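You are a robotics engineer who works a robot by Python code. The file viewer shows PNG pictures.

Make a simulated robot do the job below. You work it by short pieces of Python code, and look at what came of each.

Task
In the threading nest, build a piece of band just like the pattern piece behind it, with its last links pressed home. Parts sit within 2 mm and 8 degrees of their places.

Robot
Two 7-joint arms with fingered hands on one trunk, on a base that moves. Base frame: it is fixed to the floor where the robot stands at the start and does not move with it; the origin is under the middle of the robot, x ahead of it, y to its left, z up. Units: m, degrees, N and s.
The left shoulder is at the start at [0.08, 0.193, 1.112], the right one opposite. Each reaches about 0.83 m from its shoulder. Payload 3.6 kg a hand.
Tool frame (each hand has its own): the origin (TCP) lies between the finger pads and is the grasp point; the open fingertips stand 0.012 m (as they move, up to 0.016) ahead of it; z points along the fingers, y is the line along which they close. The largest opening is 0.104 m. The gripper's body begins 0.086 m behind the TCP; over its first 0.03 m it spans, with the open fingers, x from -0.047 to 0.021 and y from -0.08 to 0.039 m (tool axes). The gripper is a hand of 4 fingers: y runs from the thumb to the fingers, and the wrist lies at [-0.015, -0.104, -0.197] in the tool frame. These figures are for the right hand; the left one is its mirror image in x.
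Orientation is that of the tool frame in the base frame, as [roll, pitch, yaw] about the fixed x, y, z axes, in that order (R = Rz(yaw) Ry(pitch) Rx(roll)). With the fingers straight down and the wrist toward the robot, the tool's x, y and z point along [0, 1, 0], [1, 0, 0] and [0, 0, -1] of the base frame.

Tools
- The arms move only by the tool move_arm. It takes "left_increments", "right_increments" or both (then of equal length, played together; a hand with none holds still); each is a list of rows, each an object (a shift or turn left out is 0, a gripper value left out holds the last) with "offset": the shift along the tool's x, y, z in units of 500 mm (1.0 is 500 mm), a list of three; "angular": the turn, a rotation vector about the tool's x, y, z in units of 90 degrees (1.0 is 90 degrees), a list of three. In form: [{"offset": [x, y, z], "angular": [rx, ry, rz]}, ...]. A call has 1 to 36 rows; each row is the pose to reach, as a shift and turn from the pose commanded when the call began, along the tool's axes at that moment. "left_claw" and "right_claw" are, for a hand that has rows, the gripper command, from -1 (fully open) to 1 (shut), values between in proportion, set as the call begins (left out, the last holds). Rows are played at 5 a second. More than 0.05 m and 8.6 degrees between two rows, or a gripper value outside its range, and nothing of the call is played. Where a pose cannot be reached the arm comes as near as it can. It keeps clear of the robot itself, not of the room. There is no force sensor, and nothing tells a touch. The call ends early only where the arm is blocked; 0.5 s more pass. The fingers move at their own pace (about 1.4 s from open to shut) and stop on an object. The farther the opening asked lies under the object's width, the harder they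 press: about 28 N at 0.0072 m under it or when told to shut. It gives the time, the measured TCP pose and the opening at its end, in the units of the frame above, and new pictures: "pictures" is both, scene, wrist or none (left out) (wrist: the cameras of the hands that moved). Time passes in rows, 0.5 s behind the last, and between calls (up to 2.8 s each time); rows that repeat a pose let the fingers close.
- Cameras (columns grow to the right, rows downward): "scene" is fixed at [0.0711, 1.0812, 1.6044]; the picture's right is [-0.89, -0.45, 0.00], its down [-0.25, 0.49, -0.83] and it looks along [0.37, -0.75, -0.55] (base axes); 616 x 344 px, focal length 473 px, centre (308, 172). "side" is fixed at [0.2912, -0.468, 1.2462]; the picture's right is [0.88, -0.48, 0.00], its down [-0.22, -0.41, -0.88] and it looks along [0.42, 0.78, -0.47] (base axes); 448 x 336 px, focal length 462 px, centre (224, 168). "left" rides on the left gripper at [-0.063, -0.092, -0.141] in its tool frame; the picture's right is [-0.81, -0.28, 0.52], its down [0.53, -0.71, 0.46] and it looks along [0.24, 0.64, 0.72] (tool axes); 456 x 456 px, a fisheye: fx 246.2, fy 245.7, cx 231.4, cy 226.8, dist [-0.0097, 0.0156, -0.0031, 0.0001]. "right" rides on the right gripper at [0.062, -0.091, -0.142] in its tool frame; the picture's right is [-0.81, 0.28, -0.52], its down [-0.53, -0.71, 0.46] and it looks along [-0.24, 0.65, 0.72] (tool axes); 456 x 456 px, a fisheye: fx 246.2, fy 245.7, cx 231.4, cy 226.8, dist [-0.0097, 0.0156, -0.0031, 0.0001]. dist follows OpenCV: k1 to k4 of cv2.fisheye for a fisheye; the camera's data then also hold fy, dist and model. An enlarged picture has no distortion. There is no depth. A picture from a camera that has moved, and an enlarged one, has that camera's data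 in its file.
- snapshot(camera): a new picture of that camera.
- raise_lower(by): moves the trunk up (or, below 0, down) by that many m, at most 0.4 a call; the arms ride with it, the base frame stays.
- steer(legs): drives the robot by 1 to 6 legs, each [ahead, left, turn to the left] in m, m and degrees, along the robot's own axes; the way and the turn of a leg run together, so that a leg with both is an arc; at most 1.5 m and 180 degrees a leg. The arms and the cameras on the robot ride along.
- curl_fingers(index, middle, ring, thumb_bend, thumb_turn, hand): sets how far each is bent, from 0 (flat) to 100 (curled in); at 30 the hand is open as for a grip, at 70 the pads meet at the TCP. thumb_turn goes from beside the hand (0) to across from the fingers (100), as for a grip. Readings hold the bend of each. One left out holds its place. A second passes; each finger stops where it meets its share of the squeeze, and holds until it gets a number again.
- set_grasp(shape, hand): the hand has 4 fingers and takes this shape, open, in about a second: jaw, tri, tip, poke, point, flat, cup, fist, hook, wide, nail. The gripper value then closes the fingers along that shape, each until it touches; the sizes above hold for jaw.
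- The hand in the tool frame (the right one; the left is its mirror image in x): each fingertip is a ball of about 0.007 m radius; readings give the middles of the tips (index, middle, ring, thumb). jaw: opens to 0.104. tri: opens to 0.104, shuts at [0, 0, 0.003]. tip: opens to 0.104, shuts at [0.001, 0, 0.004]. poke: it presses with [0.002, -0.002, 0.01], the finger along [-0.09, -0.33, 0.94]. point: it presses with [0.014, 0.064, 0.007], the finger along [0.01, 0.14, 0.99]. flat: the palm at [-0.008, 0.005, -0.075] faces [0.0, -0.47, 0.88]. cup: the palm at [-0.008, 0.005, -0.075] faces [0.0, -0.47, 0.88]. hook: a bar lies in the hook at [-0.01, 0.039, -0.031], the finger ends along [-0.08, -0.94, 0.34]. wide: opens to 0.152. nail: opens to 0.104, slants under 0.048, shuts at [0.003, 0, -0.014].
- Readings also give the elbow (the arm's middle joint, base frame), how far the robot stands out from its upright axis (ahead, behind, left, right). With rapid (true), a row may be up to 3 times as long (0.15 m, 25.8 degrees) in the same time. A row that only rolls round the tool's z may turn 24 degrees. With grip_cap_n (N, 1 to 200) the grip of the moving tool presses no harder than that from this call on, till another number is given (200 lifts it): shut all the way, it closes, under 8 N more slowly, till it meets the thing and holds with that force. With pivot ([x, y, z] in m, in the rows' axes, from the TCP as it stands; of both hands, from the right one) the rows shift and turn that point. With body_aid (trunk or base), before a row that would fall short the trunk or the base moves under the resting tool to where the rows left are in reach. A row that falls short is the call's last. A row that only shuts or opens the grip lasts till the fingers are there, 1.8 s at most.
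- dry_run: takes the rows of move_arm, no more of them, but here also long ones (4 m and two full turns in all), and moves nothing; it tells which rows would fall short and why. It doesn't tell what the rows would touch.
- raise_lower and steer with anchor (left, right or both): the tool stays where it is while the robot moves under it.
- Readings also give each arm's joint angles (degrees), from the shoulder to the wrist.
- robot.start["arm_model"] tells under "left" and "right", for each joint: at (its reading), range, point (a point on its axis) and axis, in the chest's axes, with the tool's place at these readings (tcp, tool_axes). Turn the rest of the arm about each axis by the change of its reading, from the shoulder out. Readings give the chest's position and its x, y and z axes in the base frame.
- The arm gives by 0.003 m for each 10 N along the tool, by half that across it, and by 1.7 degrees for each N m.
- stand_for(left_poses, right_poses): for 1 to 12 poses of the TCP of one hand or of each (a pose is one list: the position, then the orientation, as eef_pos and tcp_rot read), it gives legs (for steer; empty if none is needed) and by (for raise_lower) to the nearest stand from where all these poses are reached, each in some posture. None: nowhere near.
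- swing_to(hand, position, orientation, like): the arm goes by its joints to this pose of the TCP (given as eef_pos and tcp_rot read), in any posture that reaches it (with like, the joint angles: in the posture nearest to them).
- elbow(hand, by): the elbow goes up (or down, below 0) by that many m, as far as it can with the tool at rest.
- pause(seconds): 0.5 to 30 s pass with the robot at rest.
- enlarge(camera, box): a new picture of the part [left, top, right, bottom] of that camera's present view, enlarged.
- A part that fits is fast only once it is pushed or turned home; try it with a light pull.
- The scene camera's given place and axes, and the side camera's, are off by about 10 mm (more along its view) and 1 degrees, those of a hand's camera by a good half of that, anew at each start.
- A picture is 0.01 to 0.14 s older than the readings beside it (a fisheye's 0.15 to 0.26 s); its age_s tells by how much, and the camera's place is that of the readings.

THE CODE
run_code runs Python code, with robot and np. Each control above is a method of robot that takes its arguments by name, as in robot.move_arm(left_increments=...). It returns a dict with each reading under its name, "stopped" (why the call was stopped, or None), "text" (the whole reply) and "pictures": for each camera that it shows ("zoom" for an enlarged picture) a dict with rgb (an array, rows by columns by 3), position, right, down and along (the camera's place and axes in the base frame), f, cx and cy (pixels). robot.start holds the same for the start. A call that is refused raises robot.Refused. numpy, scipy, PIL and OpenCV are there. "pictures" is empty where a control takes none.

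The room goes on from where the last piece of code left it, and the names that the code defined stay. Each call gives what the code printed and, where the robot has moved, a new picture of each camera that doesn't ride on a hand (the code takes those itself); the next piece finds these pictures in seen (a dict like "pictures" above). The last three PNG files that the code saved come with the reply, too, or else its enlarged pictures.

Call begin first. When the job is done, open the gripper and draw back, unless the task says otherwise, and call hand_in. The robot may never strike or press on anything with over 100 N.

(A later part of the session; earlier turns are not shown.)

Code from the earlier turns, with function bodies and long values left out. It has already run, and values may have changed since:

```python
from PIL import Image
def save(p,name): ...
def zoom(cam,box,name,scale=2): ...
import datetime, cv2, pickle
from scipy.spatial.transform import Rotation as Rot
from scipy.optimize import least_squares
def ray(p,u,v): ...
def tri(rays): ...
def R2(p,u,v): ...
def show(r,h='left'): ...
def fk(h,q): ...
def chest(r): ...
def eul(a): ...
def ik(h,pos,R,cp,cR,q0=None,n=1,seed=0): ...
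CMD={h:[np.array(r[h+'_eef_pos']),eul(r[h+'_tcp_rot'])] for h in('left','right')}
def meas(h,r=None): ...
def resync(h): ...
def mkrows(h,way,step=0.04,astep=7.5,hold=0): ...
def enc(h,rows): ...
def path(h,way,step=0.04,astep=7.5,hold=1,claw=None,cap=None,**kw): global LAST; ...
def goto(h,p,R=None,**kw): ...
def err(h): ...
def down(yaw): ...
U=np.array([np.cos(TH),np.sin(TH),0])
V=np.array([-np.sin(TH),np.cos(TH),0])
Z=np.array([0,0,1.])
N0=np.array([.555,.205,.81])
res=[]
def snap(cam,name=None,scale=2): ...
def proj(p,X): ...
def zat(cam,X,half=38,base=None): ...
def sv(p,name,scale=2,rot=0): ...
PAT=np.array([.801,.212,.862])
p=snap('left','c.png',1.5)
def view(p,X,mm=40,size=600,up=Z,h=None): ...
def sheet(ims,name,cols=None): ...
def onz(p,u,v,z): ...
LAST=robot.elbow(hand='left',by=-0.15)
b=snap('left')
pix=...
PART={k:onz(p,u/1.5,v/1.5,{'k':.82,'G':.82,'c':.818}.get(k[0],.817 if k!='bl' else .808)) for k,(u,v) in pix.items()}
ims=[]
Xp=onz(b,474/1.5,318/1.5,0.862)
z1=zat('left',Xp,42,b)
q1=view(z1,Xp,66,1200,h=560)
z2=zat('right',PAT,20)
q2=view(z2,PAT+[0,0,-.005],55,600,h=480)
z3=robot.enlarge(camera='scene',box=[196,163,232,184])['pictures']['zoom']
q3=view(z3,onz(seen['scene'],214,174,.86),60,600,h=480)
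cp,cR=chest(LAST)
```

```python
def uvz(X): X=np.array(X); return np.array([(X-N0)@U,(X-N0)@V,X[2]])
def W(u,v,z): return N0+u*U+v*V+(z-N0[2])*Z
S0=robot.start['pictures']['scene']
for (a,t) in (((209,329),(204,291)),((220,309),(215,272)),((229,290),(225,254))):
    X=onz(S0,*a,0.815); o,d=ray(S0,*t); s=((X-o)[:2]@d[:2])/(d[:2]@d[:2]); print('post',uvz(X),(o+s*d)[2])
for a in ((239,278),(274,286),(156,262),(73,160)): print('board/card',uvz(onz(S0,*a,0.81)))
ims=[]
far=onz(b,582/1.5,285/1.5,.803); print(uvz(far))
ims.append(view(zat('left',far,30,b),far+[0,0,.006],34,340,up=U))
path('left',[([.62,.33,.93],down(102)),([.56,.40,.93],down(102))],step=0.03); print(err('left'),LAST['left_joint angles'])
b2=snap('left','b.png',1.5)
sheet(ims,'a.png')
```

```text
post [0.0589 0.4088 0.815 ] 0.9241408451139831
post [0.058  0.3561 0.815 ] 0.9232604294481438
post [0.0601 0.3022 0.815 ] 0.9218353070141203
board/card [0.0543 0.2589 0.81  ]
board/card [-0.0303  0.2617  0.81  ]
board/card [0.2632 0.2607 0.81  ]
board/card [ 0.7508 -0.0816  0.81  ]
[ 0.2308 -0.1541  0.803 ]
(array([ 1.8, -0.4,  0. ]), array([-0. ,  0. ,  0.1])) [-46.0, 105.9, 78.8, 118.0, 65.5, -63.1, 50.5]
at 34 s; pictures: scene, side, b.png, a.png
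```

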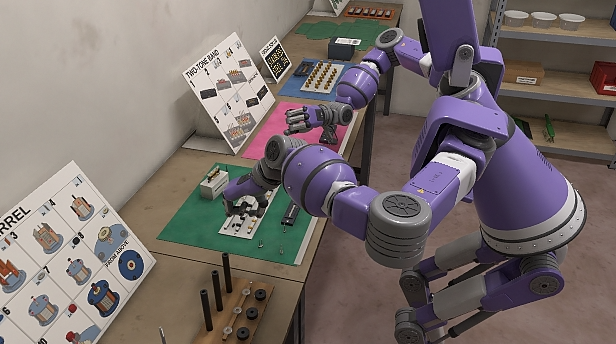

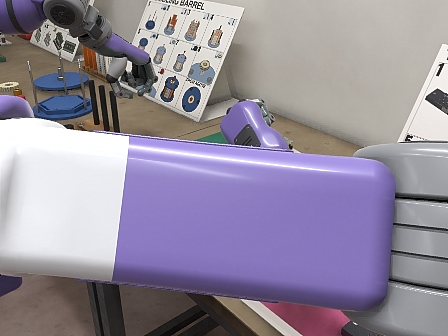

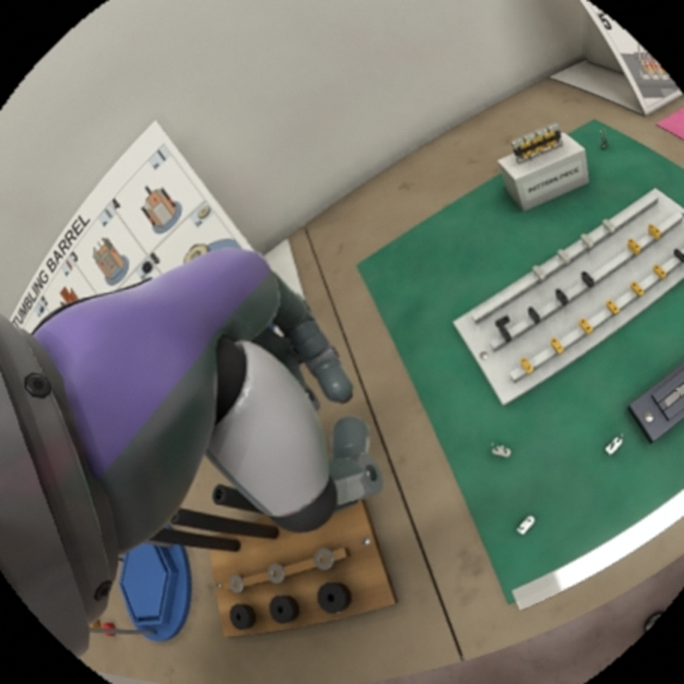

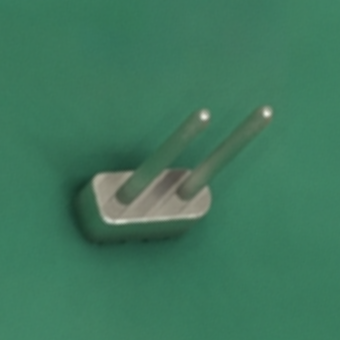

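```python
PL={'A':onz(b2,501/1.5,452/1.5,.803),'B':onz(b2,526/1.5,525/1.5,.803),'C':onz(b2,613/1.5,445/1.5,.803),'F':far}
ims=[]
for k in 'ABC':
    print(k,uvz(PL[k])); ims.append(view(zat('left',PL[k],38,b2),PL[k]+[0,0,.004],30,400,up=U))
sheet(ims,'a.png')
```

```text
A [0.0234 0.1375 0.803 ]
B [-0.0328  0.1444  0.803 ]
C [-0.0166  0.066   0.803 ]
at 34 s; pictures: a.png
```

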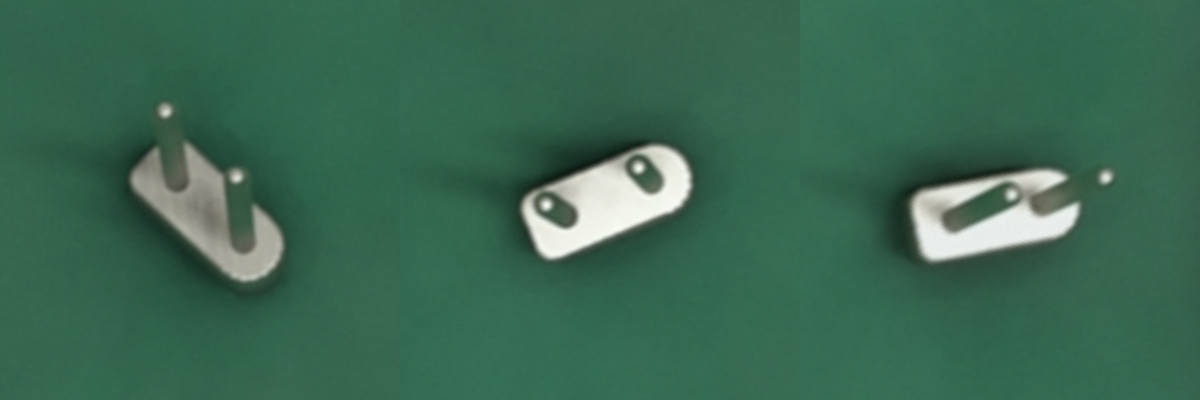

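```python
path('left',[([.54,.38,1.0],None),([.50,.38,1.10],None)],step=0.03)
goto('right',CMD['right'][0]+[0,0,0.12],step=0.03)
LAST=robot.steer(legs=[[0,0.2,0]]); print(LAST['text']); resync('left'); resync('right')
```

```text
time_s: 40.1
left_eef_pos: [0.4596, 0.5753, 1.1001]
left_tcp_rot: [180.0, 0.0, 102.1]
left_gripper_width: 0.0106
left_shape: nail
left_bend: [74.0, 93.0, 95.0, 50.0, 100.0]
left_fingertips: [[-0.003, 0.0132, -0.0133], [0.0076, -0.0031, -0.0471], [0.0254, -0.0065, -0.0555], [-0.0032, -0.013, -0.015]]
left_joint angles: [-27.2, 105.3, 93.1, 120.1, 87.2, -88.4, 45.4]
left_elbow: [0.1357, 0.7071, 1.1694]
right_eef_pos: [0.617, 0.2697, 1.0997]
right_tcp_rot: [102.2, 54.0, 138.4]
right_gripper_width: 0.0
right_shape: fist
right_bend: [100.0, 100.0, 100.0, 86.0, 85.0]
right_fingertips: [[0.0053, -0.0055, -0.0575], [-0.0099, -0.0067, -0.0574], [-0.025, -0.0086, -0.0626], [0.0189, 0.0176, -0.0196]]
right_joint angles: [138.8, 59.9, -117.3, 123.6, 99.7, 29.7, -66.1]
right_elbow: [0.41, -0.1896, 1.151]
trunk travel left (down, up): [-0.344, 0.192]
robot x, y, heading: [0.0707, 0.1995, 12.1]
stands out: [0.542, 0.275, 0.552, 0.522]
chest position: [0.1289, 0.2102, 1.123]
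chest axes: [[0.8297, 0.1784, -0.529], [-0.2099, 0.9777, 0.0004], [0.5173, 0.1107, 0.8486]]
at 40 s; pictures: scene, side
```

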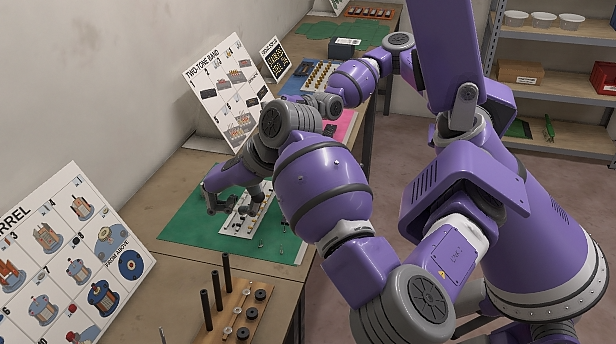

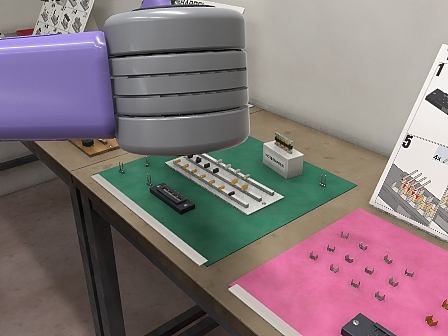

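```python
cp,cR=chest(LAST)
for q0 in ([110,40,-100,123,40,-76,105],[110,40,-100,123,-140,76,-75]):
    q=np.array(q0,float); print()
    for t in np.linspace(0,1,7):
        X=(1-t)*N0+t*PART['k4']+[0,0,.02]
        e,mg,q=ik('right',X,down(102+90*t),cp,cR,q0=q)[0]; print(round(t,2),round(e,1),round(mg),q.round())
    q=np.array(q0,float)
    for X,y in ((N0,102),(W(0,.1,.81),80),(PL['A'],57)):
        e,mg,q=ik('right',X,down(y),cp,cR,q0=q)[0]; print('pin',y,round(e,1),round(mg),q.round())
```

```text
0.0 0.0 16 [106.  45. -90. 128.  37. -85.  86.]
0.17 0.0 20 [ 99.  48. -81. 124.  40. -74.  64.]
0.33 0.0 26 [ 96.  49. -75. 118.  50. -64.  41.]
0.5 0.0 34 [ 95.  48. -71. 110.  64. -59.  15.]
0.67 0.0 44 [ 96.  45. -68. 100.  79. -59. -11.]
0.83 0.0 50 [ 96.  40. -65.  88.  91. -65. -36.]
1.0 0.0 41 [100.  33. -66.  73. 100. -74. -57.]
pin 102 0.0 18 [101.  44. -89. 126.  33. -84.  85.]
pin 80 0.0 12 [ 107.   17.  -95.  112.   40. -103.  115.]
pin 57 0.0 10 [ 114.    2. -102.   90.   56. -105.  134.]

0.0 0.0 16 [ 115.   44. -100.  128. -141.   80.  -89.]
0.17 0.0 20 [ 109.   48.  -92.  124. -138.   69. -111.]
0.33 0.0 26 [ 111.   50.  -92.  118. -128.   56. -132.]
0.5 0.0 15 [ 117.   50.  -98.  110. -112.   45. -157.]
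0.67 17.7 0 [ 143.   38. -134.  105.  -90.   19. -172.]
0.83 53.2 0 [ 150.   30. -147.  106.  -95.    6. -172.]
1.0 86.1 0 [ 148.   29. -147.  105. -108.    2. -172.]
pin 102 0.0 18 [ 112.   44. -101.  126. -144.   79.  -88.]
pin 80 0.0 21 [ 120.   15. -108.  112. -130.   94.  -56.]
pin 57 0.0 18 [ 122.   -0. -111.   90. -115.   97.  -41.]
at 40 s; pictures: none, as the robot has not moved
```

```python
def swing(h,p,R,like):
    global LAST
    LAST=robot.swing_to(hand=h,position=np.array(p).tolist(),orientation=Rot.from_matrix(R).as_euler('xyz',degrees=True).tolist(),like=[float(x) for x in like])
    CMD[h]=[np.array(p),R]; print(LAST['stopped'],err(h),LAST[h+'_joint angles'],LAST[h+'_elbow'])
Mi=np.eye(3)-2*np.outer(V,V); Mx=np.diag([-1.,1,1])
p3,R3,q3_=res[3]
pL=N0+Mi@(p3-N0)+0.015*V; RL=Mi@R3@Mx
print(uvz(pL),uvz(pL+RL@[.015,-.104,-.197]),uvz(pL+RL@[-.063,-.092,-.141]))
s=ik('left',pL+[0,0,.13],RL,cp,cR,q0=[100,56,-90,119,-47,-25,60],n=5)
for x in s: print(round(x[0],1),round(x[1]),x[2].round())
swing('right',W(0,-0.03,1.0),down(102),[106,45,-90,128,37,-85,86])
LAST=robot.set_grasp(shape='nail',hand='right')
LAST=robot.set_grasp(shape='fist',hand='left')
```

```text
[0.0318 0.1273 1.0055] [-0.0785  0.3142  0.953 ] [-0.0454  0.2452  0.8938]
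0.0 18 [ 105.   64.  -76.  126. -116.  -18.  125.]
0.0 18 [ 73.  52. -37. 126. -38.  11.  39.]
86.5 0 [170. -23. 147. 113. 124. 115. -26.]
130.0 0 [ 170.  -23.  147.  105.  -48. -115. -172.]
139.3 0 [-66. 120.  97. 135. 164.  14. 172.]
None (array([ 0.06, -0.16,  0.8 ]), array([ 0.06, -0.29, -0.2 ])) [122.3, 49.6, -72.7, 129.8, 64.7, -95.8, 75.5] [0.4499, -0.1427, 1.1289]
at 46 s; pictures: scene, side
```

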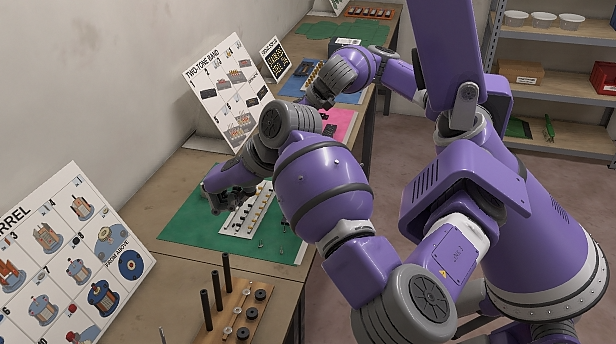

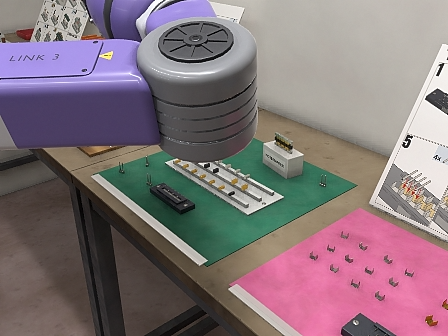

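```python
pPark=pL+[0,0,.13]+0.05*V
swing('left',pPark,RL,[130,58,-115,120,80,35,-60])
path('right',[(W(0,0,.89),down(102))],step=0.03,claw=0.8,hold=6); print(err('right'),LAST['right_joint angles'],LAST['right_fingertips'],LAST['right_gripper_width'])
p=snap('right','a.png',1.5)
```

```text
Traceback (most recent call last):
  File "code22", line 3, in <module>
    swing('left',pPark,RL,[130,58,-115,120,80,35,-60])
    ~~~~~^^^^^^^^^^^^^^^^^^^^^^^^^^^^^^^^^^^^^^^^^^^^^
  File "code21", line 4, in swing
    LAST=robot.swing_to(hand=h,position=np.array(p).tolist(),orientation=Rot.from_matrix(R).as_euler('xyz',degrees=True).tolist(),like=[float(x) for x in like])
Refused: it found no way there; nothing moved
at 49 s; pictures: scene, side
```

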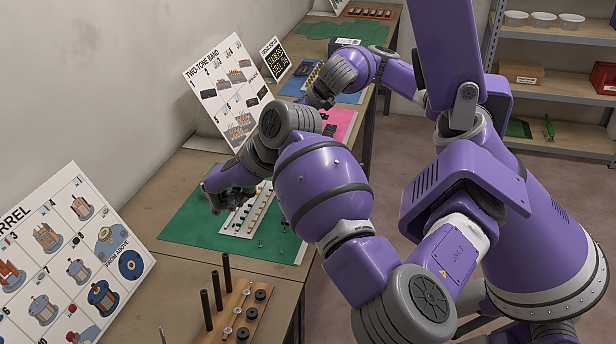

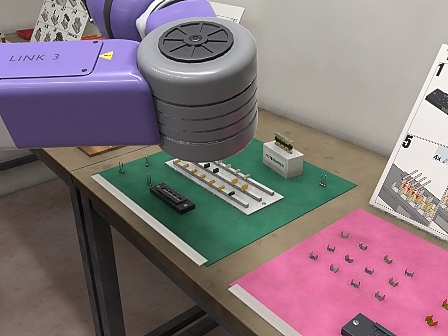

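```python
print(LAST['left_joint angles'],uvz(CMD['left'][0]))
try:
    swing('left',CMD['left'][0]+0.03*U-0.05*V,down(102),[100,60,-50,118,85,-90,45])
    swing('left',pPark,RL,[130,58,-115,120,80,35,-60])
except robot.Refused as e: print(e)
```

```text
[-26.3, 105.1, 91.7, 120.3, 87.2, -87.9, 45.5] [-0.0163  0.382   1.1001]
None (array([-0.74, -0.03, -0.3 ]), array([ 0.12, -0.08, -0.  ])) [-60.0, 120.5, 129.0, 117.7, 75.4, -102.4, 49.9] [0.2241, 0.6914, 1.1323]
it found no way there; nothing moved
at 56 s; pictures: scene, side
```

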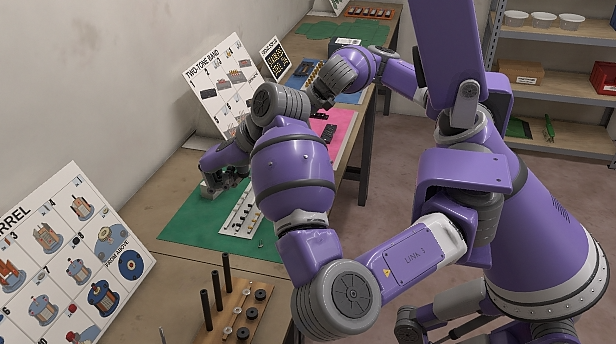

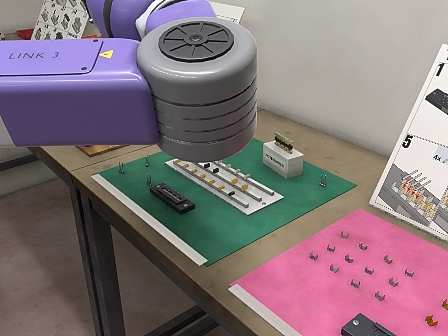

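```python
rows=mkrows('left',[(pPark,RL)]); print(len(rows))
d=robot.dry_run(left_increments=enc('left',rows)); print(d['text'][:1500])
```

```text
18
left hand would fall short: row 8, 9, 10, 11, 12 (row 8: joint 4 at its end (1 is at the shoulder); short by 0.003 m and 2.0 degrees; another posture of the arm reaches the last pose; with body_aid the robot looks for a place from which the rows are in reach)
left fingertips at the last pose, as now bent (base frame): [[0.497, 0.407, 1.121], [0.499, 0.414, 1.134], [0.494, 0.425, 1.146], [0.524, 0.368, 1.122]]
at 59 s; pictures: scene, side
```

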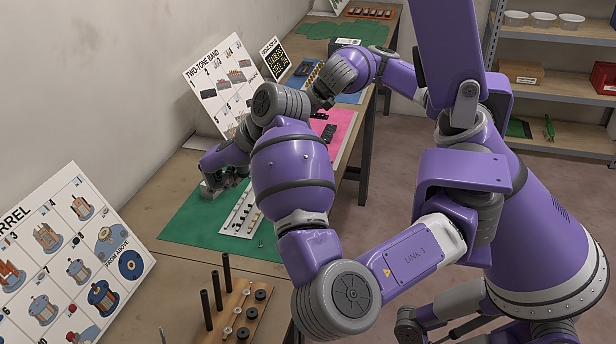

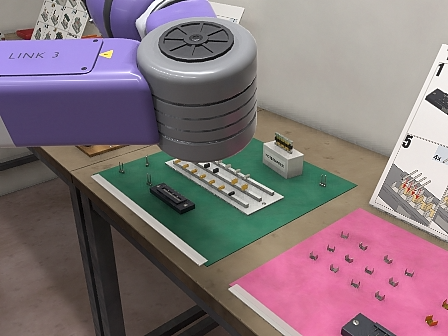

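```python
WR={'left':np.array([.015,-.104,-.197]),'right':np.array([-.015,-.104,-.197])}
def wristway(h,p,R,n=20,bulge=np.zeros(3)):
    p0,R0=CMD[h]; w0=p0+R0@WR[h]; w1=p+R@WR[h]; rv=Rot.from_matrix(R0.T@R).as_rotvec(); out=[]
    for i in range(1,n+1):
        t=i/n; Ri=R0@Rot.from_rotvec(rv*t).as_matrix(); out.append((w0+(w1-w0)*t+bulge*np.sin(np.pi*t)-Ri@WR[h],Ri))
    return out
way=wristway('left',pPark,RL,22,0.03*U)
print(np.array([uvz(w[0]) for w in way[::3]]))
d=robot.dry_run(left_increments=enc('left',mkrows('left',way))); print(d['text'][:600])
```

```text
[[0.0333 0.3315 1.099 ]
 [0.0855 0.3237 1.1021]
 [0.1235 0.3075 1.1121]
 [0.1432 0.2845 1.1254]
 [0.1424 0.2572 1.1381]
 [0.1215 0.2283 1.1462]
 [0.0831 0.2007 1.1462]
 [0.0318 0.1773 1.1355]]
every row is in reach
left fingertips at the last pose, as now bent (base frame): [[0.497, 0.407, 1.121], [0.499, 0.414, 1.134], [0.494, 0.425, 1.146], [0.524, 0.368, 1.122]]
at 61 s; pictures: scene, side
```

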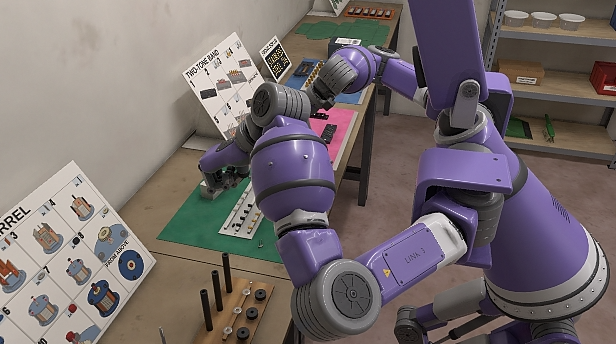

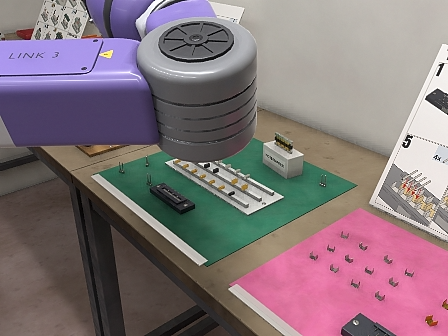

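```python
path('left',way); print(err('left'),LAST['left_joint angles'],LAST['left_elbow'])
path('right',[(W(0,0,.89),down(102))],step=0.03,claw=0.8,hold=6); print(err('right'),LAST['right_joint angles'],LAST['right_fingertips'],LAST['right_gripper_width'])
p=snap('right','a.png',1.5)
```

```text
(array([-0.97,  0.04, -0.16]), array([0.07, 0.06, 0.06])) [-54.2, 108.3, 78.1, 124.7, -121.4, -30.5, 134.0] [0.1644, 0.7113, 1.1226]
(array([-0.8,  0.5,  1.1]), array([-0.06, -0.22,  0.  ])) [108.2, 44.9, -81.9, 130.5, 44.8, -90.9, 82.5] [[0.0024, 0.012, -0.0146], [-0.0081, -0.0035, -0.0468], [-0.0255, -0.0068, -0.0553], [0.0031, -0.0132, -0.0148]] 0.0105
at 71 s; pictures: scene, side, a.png
```

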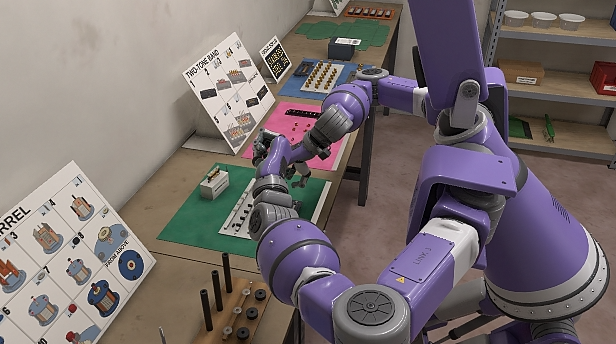

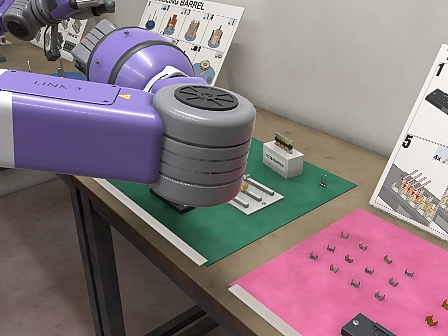

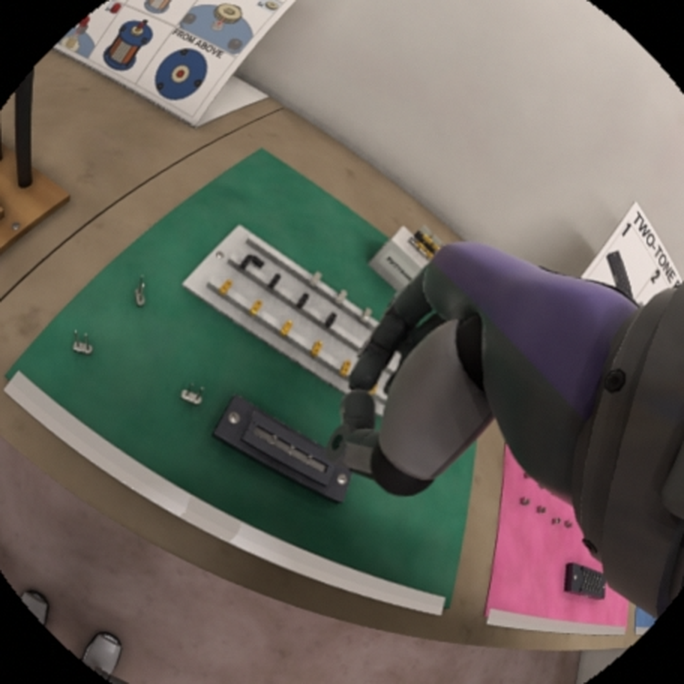

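```python
HM=np.array([(700,280),(600,285),(460,235),(425,250),(360,335),(338,390),(322,445),(340,480),(400,503),(440,486),(490,432),(535,485),(585,575),(660,620),(700,600)],np.float32)/1.5
def visible(b,X,mg=6):
    u,v=proj(b,X)[0]
    return 12<u<444 and 12<v<444 and np.hypot(u-231,v-227)<215 and cv2.pointPolygonTest(HM,(float(u),float(v)),True)<-mg
LM={k:PART[k].copy() for k in ('g1','g2','g3','g4','g5','g6','G1','G2')}
LM['sL']=W(-.008,.034,.812); LM['sR']=W(-.008,-.05,.812); LM['nest']=W(-.008,-.008,.812)
CAL=[]
def grab():
    b=snap('right'); d={'b':b,'z':{},'tcp':meas('right'),'cmd':[x.copy() for x in CMD['right']]}
    for k,X in LM.items():
        if visible(b,X): d['z'][k]=zat('right',X,38 if k!='nest' else 50,b)
    CAL.append(d); print(len(CAL)-1,list(d['z']),err('right'),LAST['right_joint angles'])
grab()
def tilt(yaw,ax,deg): return Rot.from_rotvec(np.array(ax)*np.radians(deg)).as_matrix()@down(yaw)
for P,R in ((W(0.06,-.06,.86),down(102)),(W(0.11,-.08,.90),down(125)),(W(0.09,-.02,.87),down(160)),(W(0.09,.02,.86),down(192)),(W(0.13,-.04,.92),down(192)),(W(0.04,-.06,.88),down(192)),(W(0.06,-.05,.90),tilt(150,V,15)),(W(0.01,-.05,.86),down(102))):
    goto('right',P,R,step=0.03,hold=3); grab()
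```

```text
0 ['g1', 'g2', 'g3', 'g4', 'sL', 'nest'] (array([-0.8,  0.5,  1.1]), array([-0.06, -0.22,  0.  ])) [108.2, 44.9, -81.9, 130.5, 44.8, -90.9, 82.5]
1 ['g1', 'g2', 'g3', 'g4', 'g5', 'g6', 'G1', 'sL', 'sR', 'nest'] (array([-0.36,  1.01,  0.3 ]), array([-0.08, -0.12,  0.  ])) [105.5, 51.8, -82.7, 118.0, 44.0, -75.6, 70.2]
2 ['g1', 'g2', 'g3', 'g4', 'g5', 'g6', 'G1', 'G2', 'sL', 'sR', 'nest'] (array([0.07, 1.18, 0.5 ]), array([-0.06,  0.08,  0.1 ])) [112.0, 53.5, -81.0, 102.6, 67.2, -59.6, 30.0]
3 ['g1', 'g2', 'g3', 'g4', 'g5', 'g6', 'G1', 'G2', 'sL', 'sR', 'nest'] (array([-0.29,  0.15, -0.2 ]), array([-0.09,  0.03, -0.1 ])) [109.0, 47.4, -81.1, 95.0, 89.5, -54.1, -13.4]
4 ['g1', 'g2', 'g3', 'g4', 'g5', 'g6', 'G1', 'G2', 'sL', 'sR', 'nest'] (array([-0.88,  0.92,  1.6 ]), array([0.1 , 0.02, 0.1 ])) [107.4, 34.6, -77.3, 76.9, 107.1, -68.2, -54.6]
5 ['g1', 'g2', 'g3', 'g4', 'g5', 'g6', 'G1', 'G2', 'sL', 'sR', 'nest'] (array([1.22, 1.1 , 1.1 ]), array([ 0.1 ,  0.02, -0.  ])) [113.4, 33.4, -72.9, 61.4, 111.1, -80.8, -64.2]
6 ['G2', 'sL', 'sR', 'nest'] (array([ 1.1 , -0.63,  0.5 ]), array([ 0.1 ,  0.02, -0.  ])) [105.4, 51.1, -73.8, 91.5, 109.8, -70.9, -55.4]
7 ['g1', 'g2', 'g3', 'g4', 'g5', 'sL', 'sR', 'nest'] (array([0.02, 0.83, 0.7 ]), array([-0.02,  0.03, -0.1 ])) [113.8, 49.4, -81.3, 93.4, 97.5, -66.7, -2.9]
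8 ['g1', 'g2', 'g3', 'g4', 'g5', 'sL', 'sR', 'nest'] (array([-0.38,  0.83, -0.1 ]), array([ 0.1 ,  0.02, -0.2 ])) [108.6, 54.7, -88.2, 129.2, 42.3, -79.1, 79.3]
at 85 s; pictures: scene, side, 194_zoom.png, 195_zoom.png, 196_zoom.png
```

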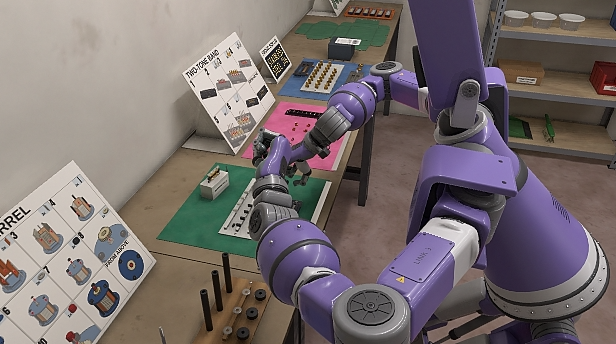

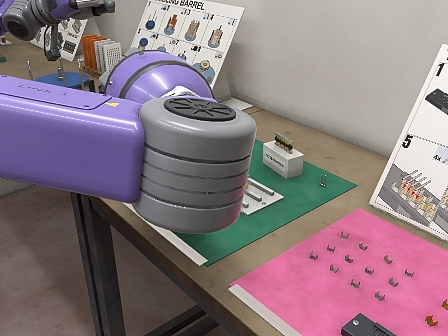

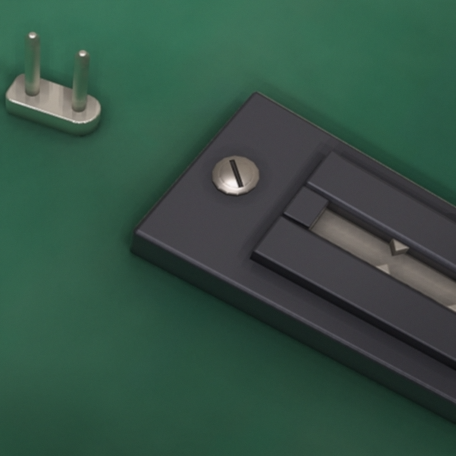

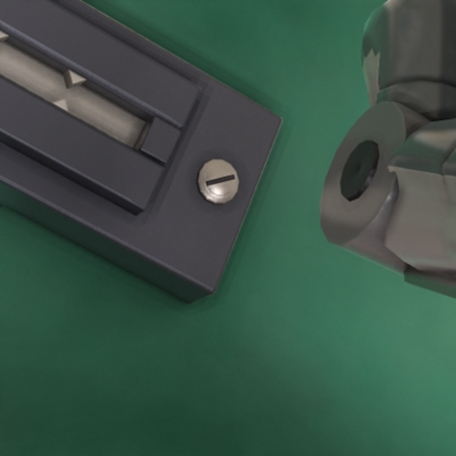

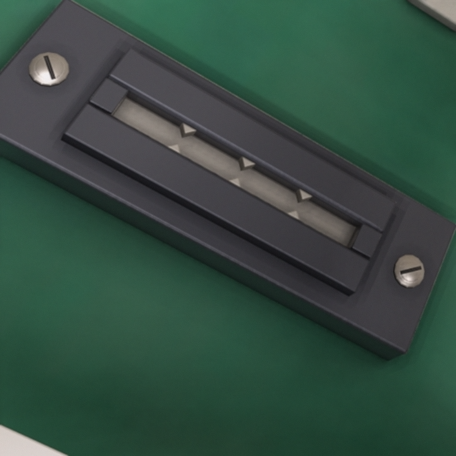

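```python
def ortho(p,X,mm=24,size=240,ax=None):
    # picture up = +U, right = -V
    eu,ev=(U,V) if ax is None else ax
    s=mm/1000/size; uu,vv=np.meshgrid(np.arange(size)+.5-size/2,np.arange(size)+.5-size/2)
    P=np.array(X)-(uu*s)[...,None]*ev-(vv*s)[...,None]*eu
    m=proj(p,P.reshape(-1,3)).reshape(size,size,2).astype(np.float32)-.5
    im=cv2.remap(np.ascontiguousarray(p['rgb']),m[...,0],m[...,1],cv2.INTER_CUBIC)
    return im,(lambda c,r: np.array(X)-(c-size/2)*s*ev-(r-size/2)*s*eu)
ims=[]
for d in CAL:
    for k in ('g1','g2','g3','g4','g5','g6','G1','G2','sL','sR'):
        ims.append(ortho(d['z'][k],LM[k],30,130)[0] if k in d['z'] else np.zeros((130,130,3),np.uint8))
sheet(ims,'a.png',10)
```

```text
at 85 s; pictures: a.png
```

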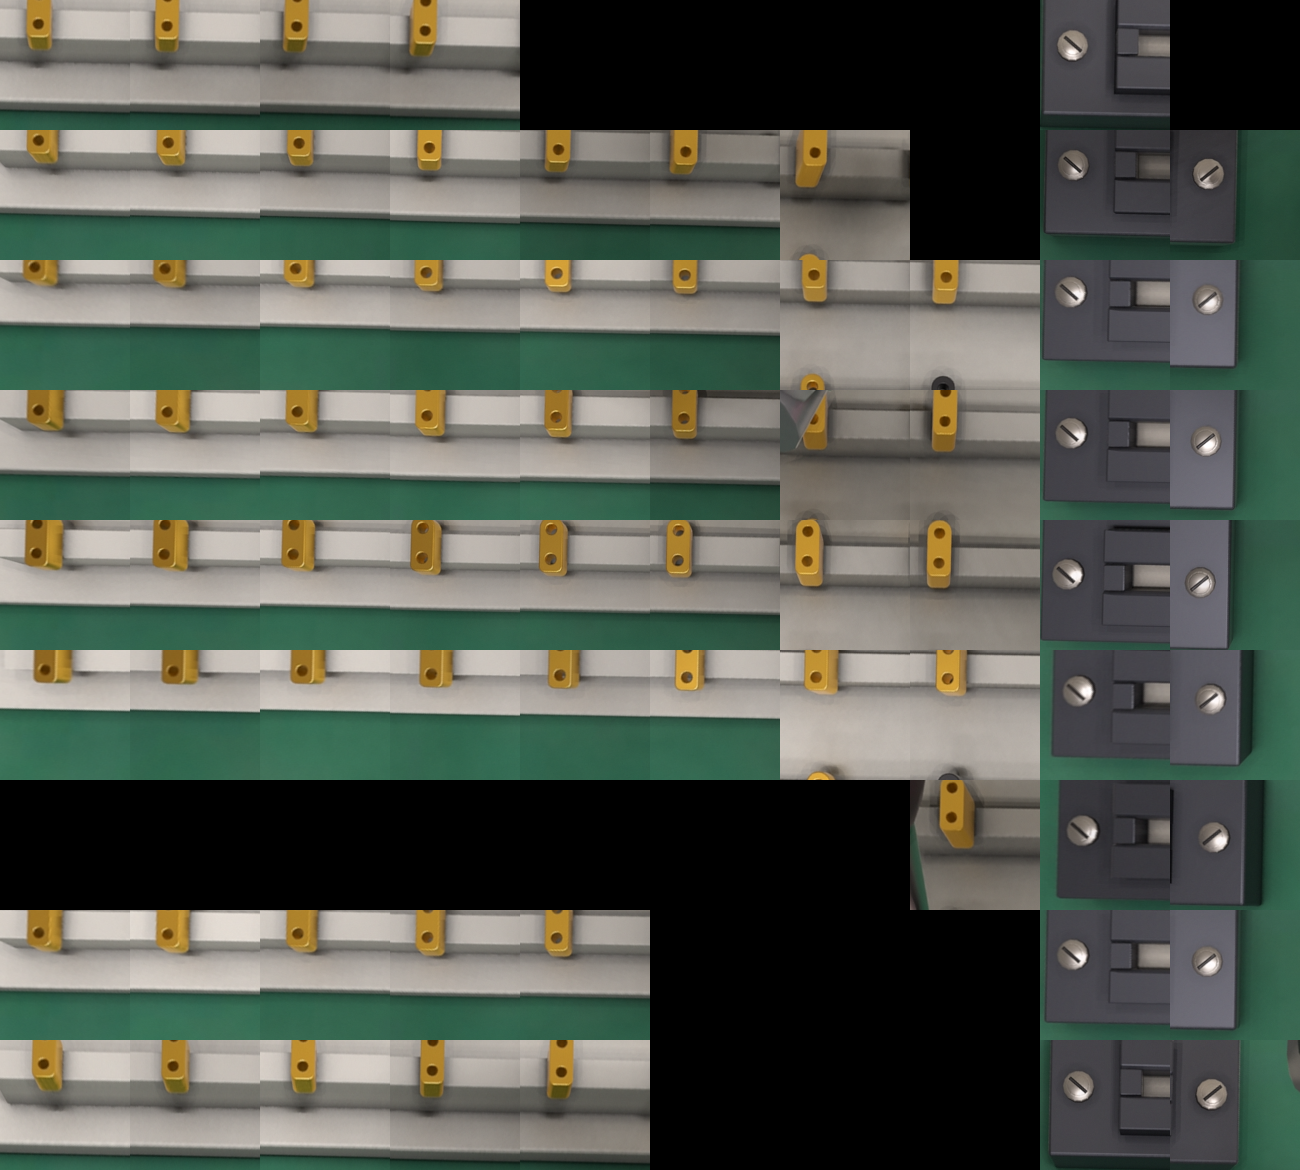

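```python
from scipy import ndimage as ndi
def ringscore(im,rpx,sig=1.2):
    f=np.sqrt(im.astype(np.float32)); f=cv2.GaussianBlur(f,(0,0),sig)
    gx=cv2.Sobel(f,cv2.CV_32F,1,0);gy=cv2.Sobel(f,cv2.CV_32F,0,1)
    a=(gx*gx-gy*gy).sum(2);b=(2*gx*gy).sum(2);m=np.hypot(a,b)+1e-6
    w=m**0.3/m; a*=w;b*=w
    n=int(rpx+6); yy,xx=np.mgrid[-n:n+1,-n:n+1]; rr=np.hypot(xx,yy); th=np.arctan2(yy,xx)
    k=np.exp(-(rr-rpx)**2/(2*1.2**2)); k/=k.sum()
    return cv2.filter2D(a,-1,(k*np.cos(2*th)).astype(np.float32))+cv2.filter2D(b,-1,(k*np.sin(2*th)).astype(np.float32))
def subpk(S,r,c):
    dx=(S[r,c-1]-S[r,c+1])/(2*(S[r,c-1]-2*S[r,c]+S[r,c+1])); dy=(S[r-1,c]-S[r+1,c])/(2*(S[r-1,c]-2*S[r,c]+S[r+1,c]))
    return c+.5+np.clip(dx,-1,1),r+.5+np.clip(dy,-1,1)
def holes(p,X,mm=32,ax=None,rad=1.3,search=8):
    size=int(mm*10); im,f=ortho(p,X,mm,size,ax); S=ringscore(im,rad*10)
    Sm=ndi.maximum_filter(S,5); P=np.minimum(np.roll(Sm,35,0),np.roll(Sm,-35,0))
    c0=size//2; n=int(search*10); sub=P[c0-n:c0+n+1,c0-n:c0+n+1]; r,c=np.unravel_index(sub.argmax(),sub.shape); r+=c0-n;c+=c0-n
    out=[];px=[]
    for dr in (-35,35):
        w=S[r+dr-6:r+dr+7,c-6:c+7]; i,j=np.unravel_index(w.argmax(),w.shape); x,y=subpk(S,r+dr-6+i,c-6+j); out.append(f(x,y)); px.append((x,y))
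    vis=im.copy()
    for x,y in px: cv2.circle(vis,(int((x-.5)*16),int((y-.5)*16)),int(rad*160),(255,0,0),1,cv2.LINE_AA,4)
    return out,sub.max(),vis[max(0,r-80):r+80,max(0,c-50):c+50]
def slot(p,X,mm=30):
    im,f=ortho(p,X,mm,int(mm*10)); g=cv2.GaussianBlur(im[...,0].astype(np.float32),(0,0),1)
    bl=cv2.blur(g-0.6*np.abs(im[...,1].astype(np.float32)-im[...,0]),(45,45))-cv2.blur(g,(100,100)); n=im.shape[0]//2
    yy,xx=np.mgrid[:2*n,:2*n]
    S=ringscore(im,35,1.5); S[np.hypot(xx-n,yy-n)>80]=-9; r,c=np.unravel_index(S.argmax(),S.shape)
    bh=cv2.morphologyEx(g,cv2.MORPH_CLOSE,cv2.getStructuringElement(cv2.MORPH_ELLIPSE,(17,17)))
    rel=(bh-g)/bh; m=(rel>0.5*rel[np.hypot(xx-c,yy-r)<15].max())
    lab,_=ndi.label(m&(np.hypot(xx-c,yy-r)<34)); cnt=np.bincount(lab[np.hypot(xx-c,yy-r)<15]); cnt[0]=0; m=lab==cnt.argmax()
    x,y=xx[m].mean()+.5,yy[m].mean()+.5
    vis=im.copy(); cv2.circle(vis,(int(x),int(y)),2,(255,0,0),-1)
    return f(x,y),vis[max(0,r-80):r+80,max(0,c-50):c+50]
OBS=[];ims=[]
for i,d in enumerate(CAL):
    for k in ('g1','g2','g3','g4','g5','g6','G1','G2','sL','sR'):
        if k not in d['z']: ims.append(np.zeros((160,100,3),np.uint8)); continue
        p=d['z'][k]
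        if k[0]=='s':
            X,vis=slot(p,LM[k]+0.005*U+0.007*V); OBS.append((i,k,p,proj(p,X)[0]))
        else:
            hs,sc,vis=holes(p,LM[k]+0.0135*U+0.006*V)
            for j,X in enumerate(hs): OBS.append((i,k+'ab'[j],p,proj(p,X)[0]))
        ims.append(vis)
sheet(ims,'a.png',15)
```

```text
at 85 s; pictures: a.png
```

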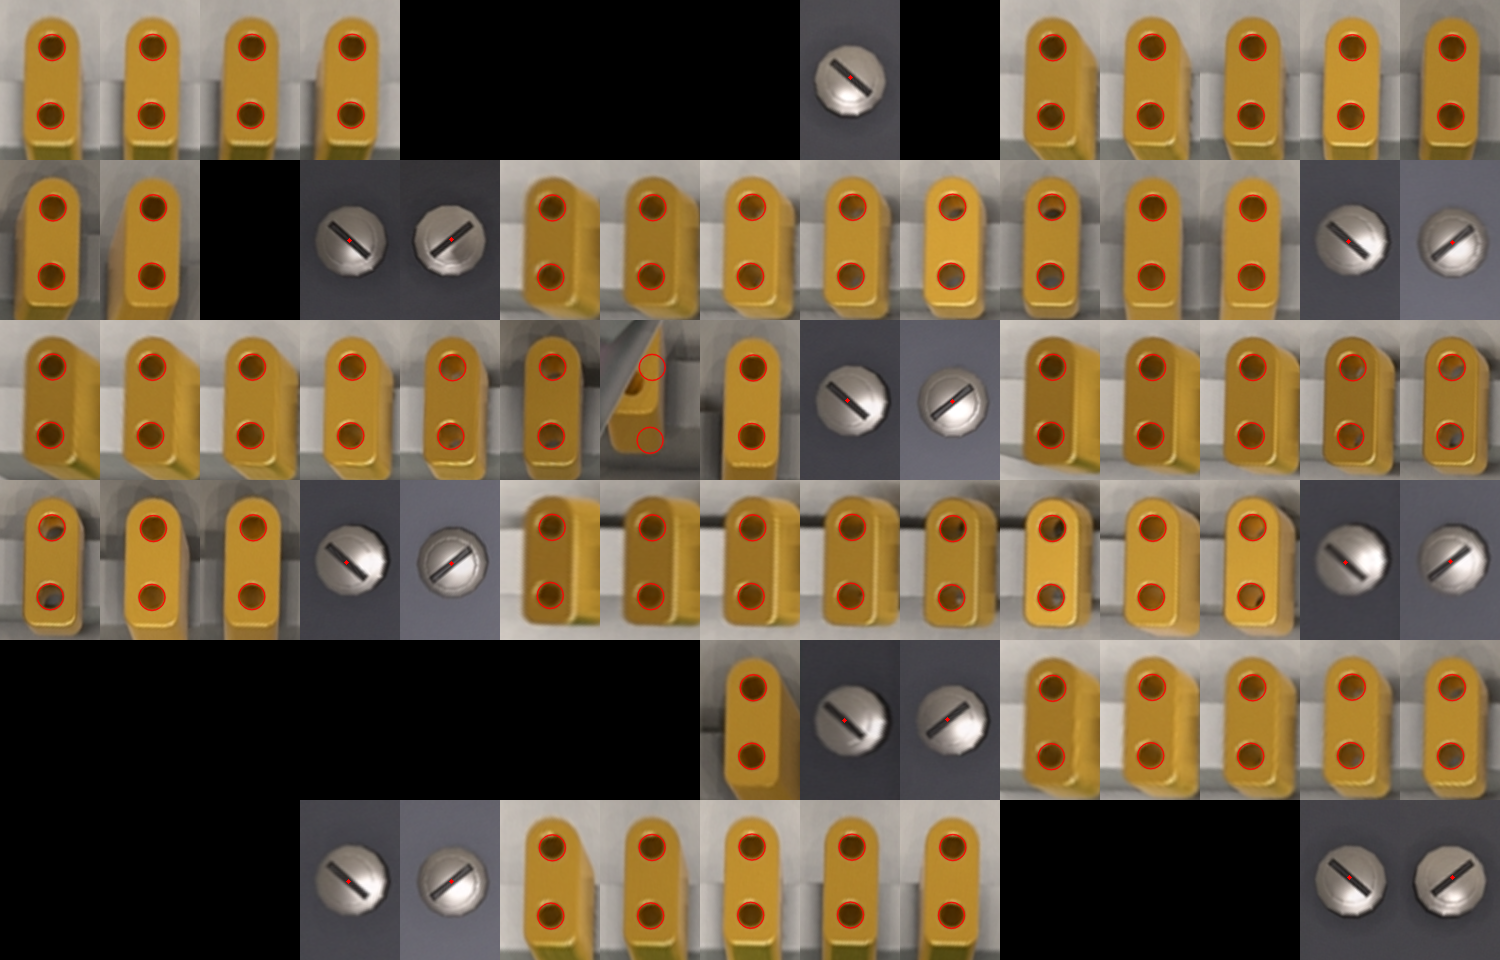

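```python
OBS=[o for o in OBS if not(o[0]==3 and o[1][:2]=='G1')]
def camR_(p):
    M=np.c_[p['right'],p['down'],p['along']]; u,s,vt=np.linalg.svd(M); return u@vt
def corr(p,m,dv=None):
    M=camR_(p); q=dict(p); pos=p['position']+M@m[:3]; M=M@Rot.from_rotvec(m[3:6]).as_matrix()
    if dv is not None:
        pos=pos+dv[:3]
        if len(dv)>3: M=Rot.from_rotvec(dv[3:]).as_matrix()@M
    q.update(position=pos,right=M[:,0],down=M[:,1],along=M[:,2]); return q
names=sorted({o[1] for o in OBS}); 
X0=np.array([tri([ray(o[2],*o[3]) for o in OBS if o[1]==n])[0] for n in names])
def ba(sig_t=None,sig_r=None):
    nv=len(CAL)
    def f(x):
        m=x[:6];X=x[6:6+3*len(names)].reshape(-1,3); dv=x[6+3*len(names):].reshape(-1,6) if sig_t else None; r=[]
        for i,n,p,uv in OBS:
            q=corr(p,m,None if dv is None else dv[i]); o,d=ray(q,*uv); e=X[names.index(n)]-o
            r.append(np.cross(e,d)*1000/0.04)
        r=np.concatenate(r)
        if sig_t: r=np.r_[r,(dv[:,:3]/sig_t).ravel(),(dv[:,3:]/sig_r).ravel()]
        return r
    x0=np.r_[np.zeros(6),X0.ravel(),np.zeros(6*nv if sig_t else 0)]
    s=least_squares(f,x0,x_scale=1e-3,max_nfev=12)
    r=s.fun[:3*len(OBS)].reshape(-1,3)*0.04
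    print('rms mm',np.sqrt((r**2).sum(1).mean()),'mount',s.x[:3]*1000,np.degrees(s.x[3:6]))
    C=np.linalg.inv(s.jac.T@s.jac); print('sd',np.sqrt(np.diag(C))[:9]*1000)
    return s
s1=ba(); s2=ba(0.0003,np.radians(0.05))
dv=s2.x[6+3*len(names):].reshape(-1,6); print(np.c_[dv[:,:3]*1000,np.degrees(dv[:,3:])])
XL=dict(zip(names,s2.x[6:6+3*len(names)].reshape(-1,3)))
for n in names: print(n,uvz(XL[n]))
```

```text
rms mm 0.6082803615485889 mount [ 1.4896  5.779  -6.114 ] [ 1.0661 -0.1424 -0.4444]
sd [0.0482 0.0457 0.0403 0.1352 0.1262 0.1162 0.0369 0.0252 0.0899]
rms mm 0.03866186338070216 mount [-0.9588  3.8246 -3.9898] [ 0.6379  0.1869 -0.4876]
sd [0.7951 0.7015 1.1127 1.3095 1.1556 1.8278 0.2548 0.2582 1.4861]
[[-0.4145 -0.0807  0.6193  0.0013 -0.0204 -0.0602]
 [-0.0168 -0.3736 -0.4927 -0.0547  0.0117  0.0849]
 [-0.6058 -0.1488 -0.4773 -0.003   0.088  -0.0186]
 [-0.161   0.5673 -0.2997 -0.0175  0.0021  0.11  ]
 [ 0.9915 -0.2506  0.2992  0.0189 -0.0978  0.072 ]
 [-0.4028  0.0093  0.8695  0.0537  0.0969 -0.0355]
 [-0.2467  0.0261 -0.3086  0.0358  0.038  -0.0392]
 [-0.0003  0.0373  0.1005 -0.0977 -0.0232 -0.0301]
 [ 0.8565  0.2137 -0.3101  0.066  -0.0312 -0.0588]]
G1a [ 0.1132 -0.0464  0.8176]
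G1b [ 0.1061 -0.0464  0.8175]
G2a [ 0.113  -0.0746  0.8172]
G2b [ 0.106  -0.0745  0.8172]
g1a [0.0823 0.0948 0.8147]
g1b [0.0753 0.0949 0.8147]
g2a [0.0821 0.0667 0.8146]
g2b [0.0751 0.0668 0.8146]
g3a [0.0818 0.0385 0.8145]
g3b [0.0748 0.0386 0.8145]
g4a [0.0816 0.0104 0.8144]
g4b [0.0746 0.0104 0.8144]
g5a [ 0.0813 -0.0179  0.8144]
g5b [ 0.0742 -0.0178  0.8144]
g6a [ 0.081  -0.0461  0.8145]
g6b [ 0.0739 -0.046   0.8145]
sL [-0.0052  0.0405  0.81  ]
sR [-0.006  -0.0462  0.8098]
at 85 s; pictures: none, as the robot has not moved
```

```python
def ba2(sig_t=0.0007,sig_r=np.radians(0.12),pitch=True):
    nv=len(CAL); ix={n:i for i,n in enumerate(names)}
    oi=np.array([o[0] for o in OBS]); on=np.array([ix[o[1]] for o in OBS])
    dc=np.array([camR_(o[2]).T@ray(o[2],*o[3])[1] for o in OBS])
    Ms=np.array([camR_(d['b']) for d in CAL]); Ps=np.array([d['b']['position'] for d in CAL])
    def f(x):
        m=x[:6];X=x[6:6+3*len(names)].reshape(-1,3); dv=x[6+3*len(names):].reshape(-1,6)
        P=Ps+Ms@m[:3]+dv[:,:3]; M=Rot.from_rotvec(dv[:,3:]).as_matrix()@Ms@Rot.from_rotvec(m[3:]).as_matrix()
        d=np.einsum('nij,nj->ni',M[oi],dc); r=np.cross(X[on]-P[oi],d).ravel()/0.00003
        g=np.array([X[ix['g%d%s'%(i,a)]] for i in range(1,7) for a in 'ab']); G=np.array([X[ix[n]] for n in('G1a','G1b','G2a','G2b')])
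        c=[(g[:,2]-g[:,2].mean())/0.00003,(G[:,2]-G[:,2].mean())/0.00003,[(X[ix['sL'],2]-X[ix['sR'],2])/0.00003]]
        if pitch: c.append([(np.linalg.norm(g[0]+g[1]-g[10]-g[11])/2-0.14)/0.00005])
        return np.r_[r,(dv[:,:3]/sig_t).ravel(),(dv[:,3:]/sig_r).ravel(),np.concatenate(c),m[:3]/0.006]
    s=least_squares(f,s2.x,x_scale=1e-3)
    r=s.fun[:3*len(OBS)].reshape(-1,3)*0.03
    print('rms mm',np.sqrt((r**2).sum(1).mean()),'mount',s.x[:3]*1000,np.degrees(s.x[3:6]))
    C=np.linalg.inv(s.jac.T@s.jac); print('sd',np.sqrt(np.diag(C))[:9]*1000)
    X=dict(zip(names,s.x[6:6+3*len(names)].reshape(-1,3)))
    print('pitch',np.linalg.norm(X['g1a']-X['g6a'])/5,'holes',np.mean([np.linalg.norm(X['g%da'%i]-X['g%db'%i]) for i in range(1,7)]),'screws',np.linalg.norm(X['sL']-X['sR']))
    return s,X
s3,_=ba2(pitch=False); s3,XL=ba2()
dv=s3.x[6+3*len(names):].reshape(-1,6); print(np.c_[dv[:,:3]*1000,np.degrees(dv[:,3:])])
MOUNT={'right':s3.x[:6].copy()}
for n in names: print(n,uvz(XL[n]))
ev=XL['sL']-XL['sR']; ev[2]=0; ev/=np.linalg.norm(ev); print('nest angle',np.degrees(np.arctan2(-ev[0],ev[1])))
e2=XL['g1a']+XL['g1b']-XL['g6a']-XL['g6b']; print('tray angle',np.degrees(np.arctan2(-e2[0],e2[1])))
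NC=(XL['sL']+XL['sR'])/2; eu=np.cross(ev,Z)
ims=[ortho(corr(CAL[i]['z']['nest'],MOUNT['right'],dv[i]),NC+[0,0,.002],75,1200,(eu,ev))[0][400:800] for i in (8,4,6)]
sheet(ims,'a.png',1)
```

```text
rms mm 0.03792586430990729 mount [-1.5444  3.5674 -2.2122] [ 0.4937  0.2494 -0.5182]
sd [1.4812 1.3315 2.0945 2.4626 2.3343 3.4945 0.5598 0.541  2.8154]
pitch 0.02796440988339275 holes 0.0069779515837231935 screws 0.08599206577292881
rms mm 0.03798179185248268 mount [-1.5632  3.6189 -2.3665] [ 0.4938  0.2485 -0.5178]
sd [1.4795 1.317  2.0087 2.4605 2.332  3.4913 0.4584 0.5235 2.721 ]
pitch 0.028000401008512178 holes 0.006986922460059522 screws 0.08610150187493534
[[-0.0525  0.0708  0.721  -0.0906 -0.0234 -0.0702]
 [-0.1493 -0.6331 -0.5079 -0.0152 -0.0259  0.1256]
 [-1.112  -0.1202 -0.6493  0.0003  0.0504 -0.0084]
 [-0.1715  0.3775 -0.2411 -0.0452  0.0071  0.1133]
 [ 1.3771 -0.4972  0.4507 -0.0483 -0.014   0.0823]
 [-0.404   0.2511  0.8826 -0.0398  0.1961 -0.0305]
 [-0.373   0.0421 -0.5078  0.0977 -0.016  -0.0643]
 [-0.098   0.3947  0.1406 -0.161  -0.0652 -0.0748]
 [ 0.9832  0.1144 -0.2886  0.0739 -0.0901 -0.0318]]
G1a [ 0.1129 -0.0464  0.8173]
G1b [ 0.1059 -0.0464  0.8173]
G2a [ 0.1126 -0.0744  0.8173]
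G2b [ 0.1056 -0.0744  0.8173]
g1a [0.0823 0.0939 0.8143]
g1b [0.0754 0.094  0.8143]
g2a [0.082  0.0659 0.8143]
g2b [0.0751 0.066  0.8143]
g3a [0.0818 0.0379 0.8143]
g3b [0.0748 0.038  0.8143]
g4a [0.0815 0.0099 0.8142]
g4b [0.0745 0.01   0.8142]
g5a [ 0.0812 -0.0181  0.8143]
g5b [ 0.0742 -0.018   0.8143]
g6a [ 0.0809 -0.0461  0.8143]
g6b [ 0.0738 -0.046   0.8143]
sL [-0.0047  0.04    0.8098]
sR [-0.0056 -0.0461  0.8098]
nest angle 11.39497876803269
tray angle 11.389914081503994
at 85 s; pictures: a.png
```

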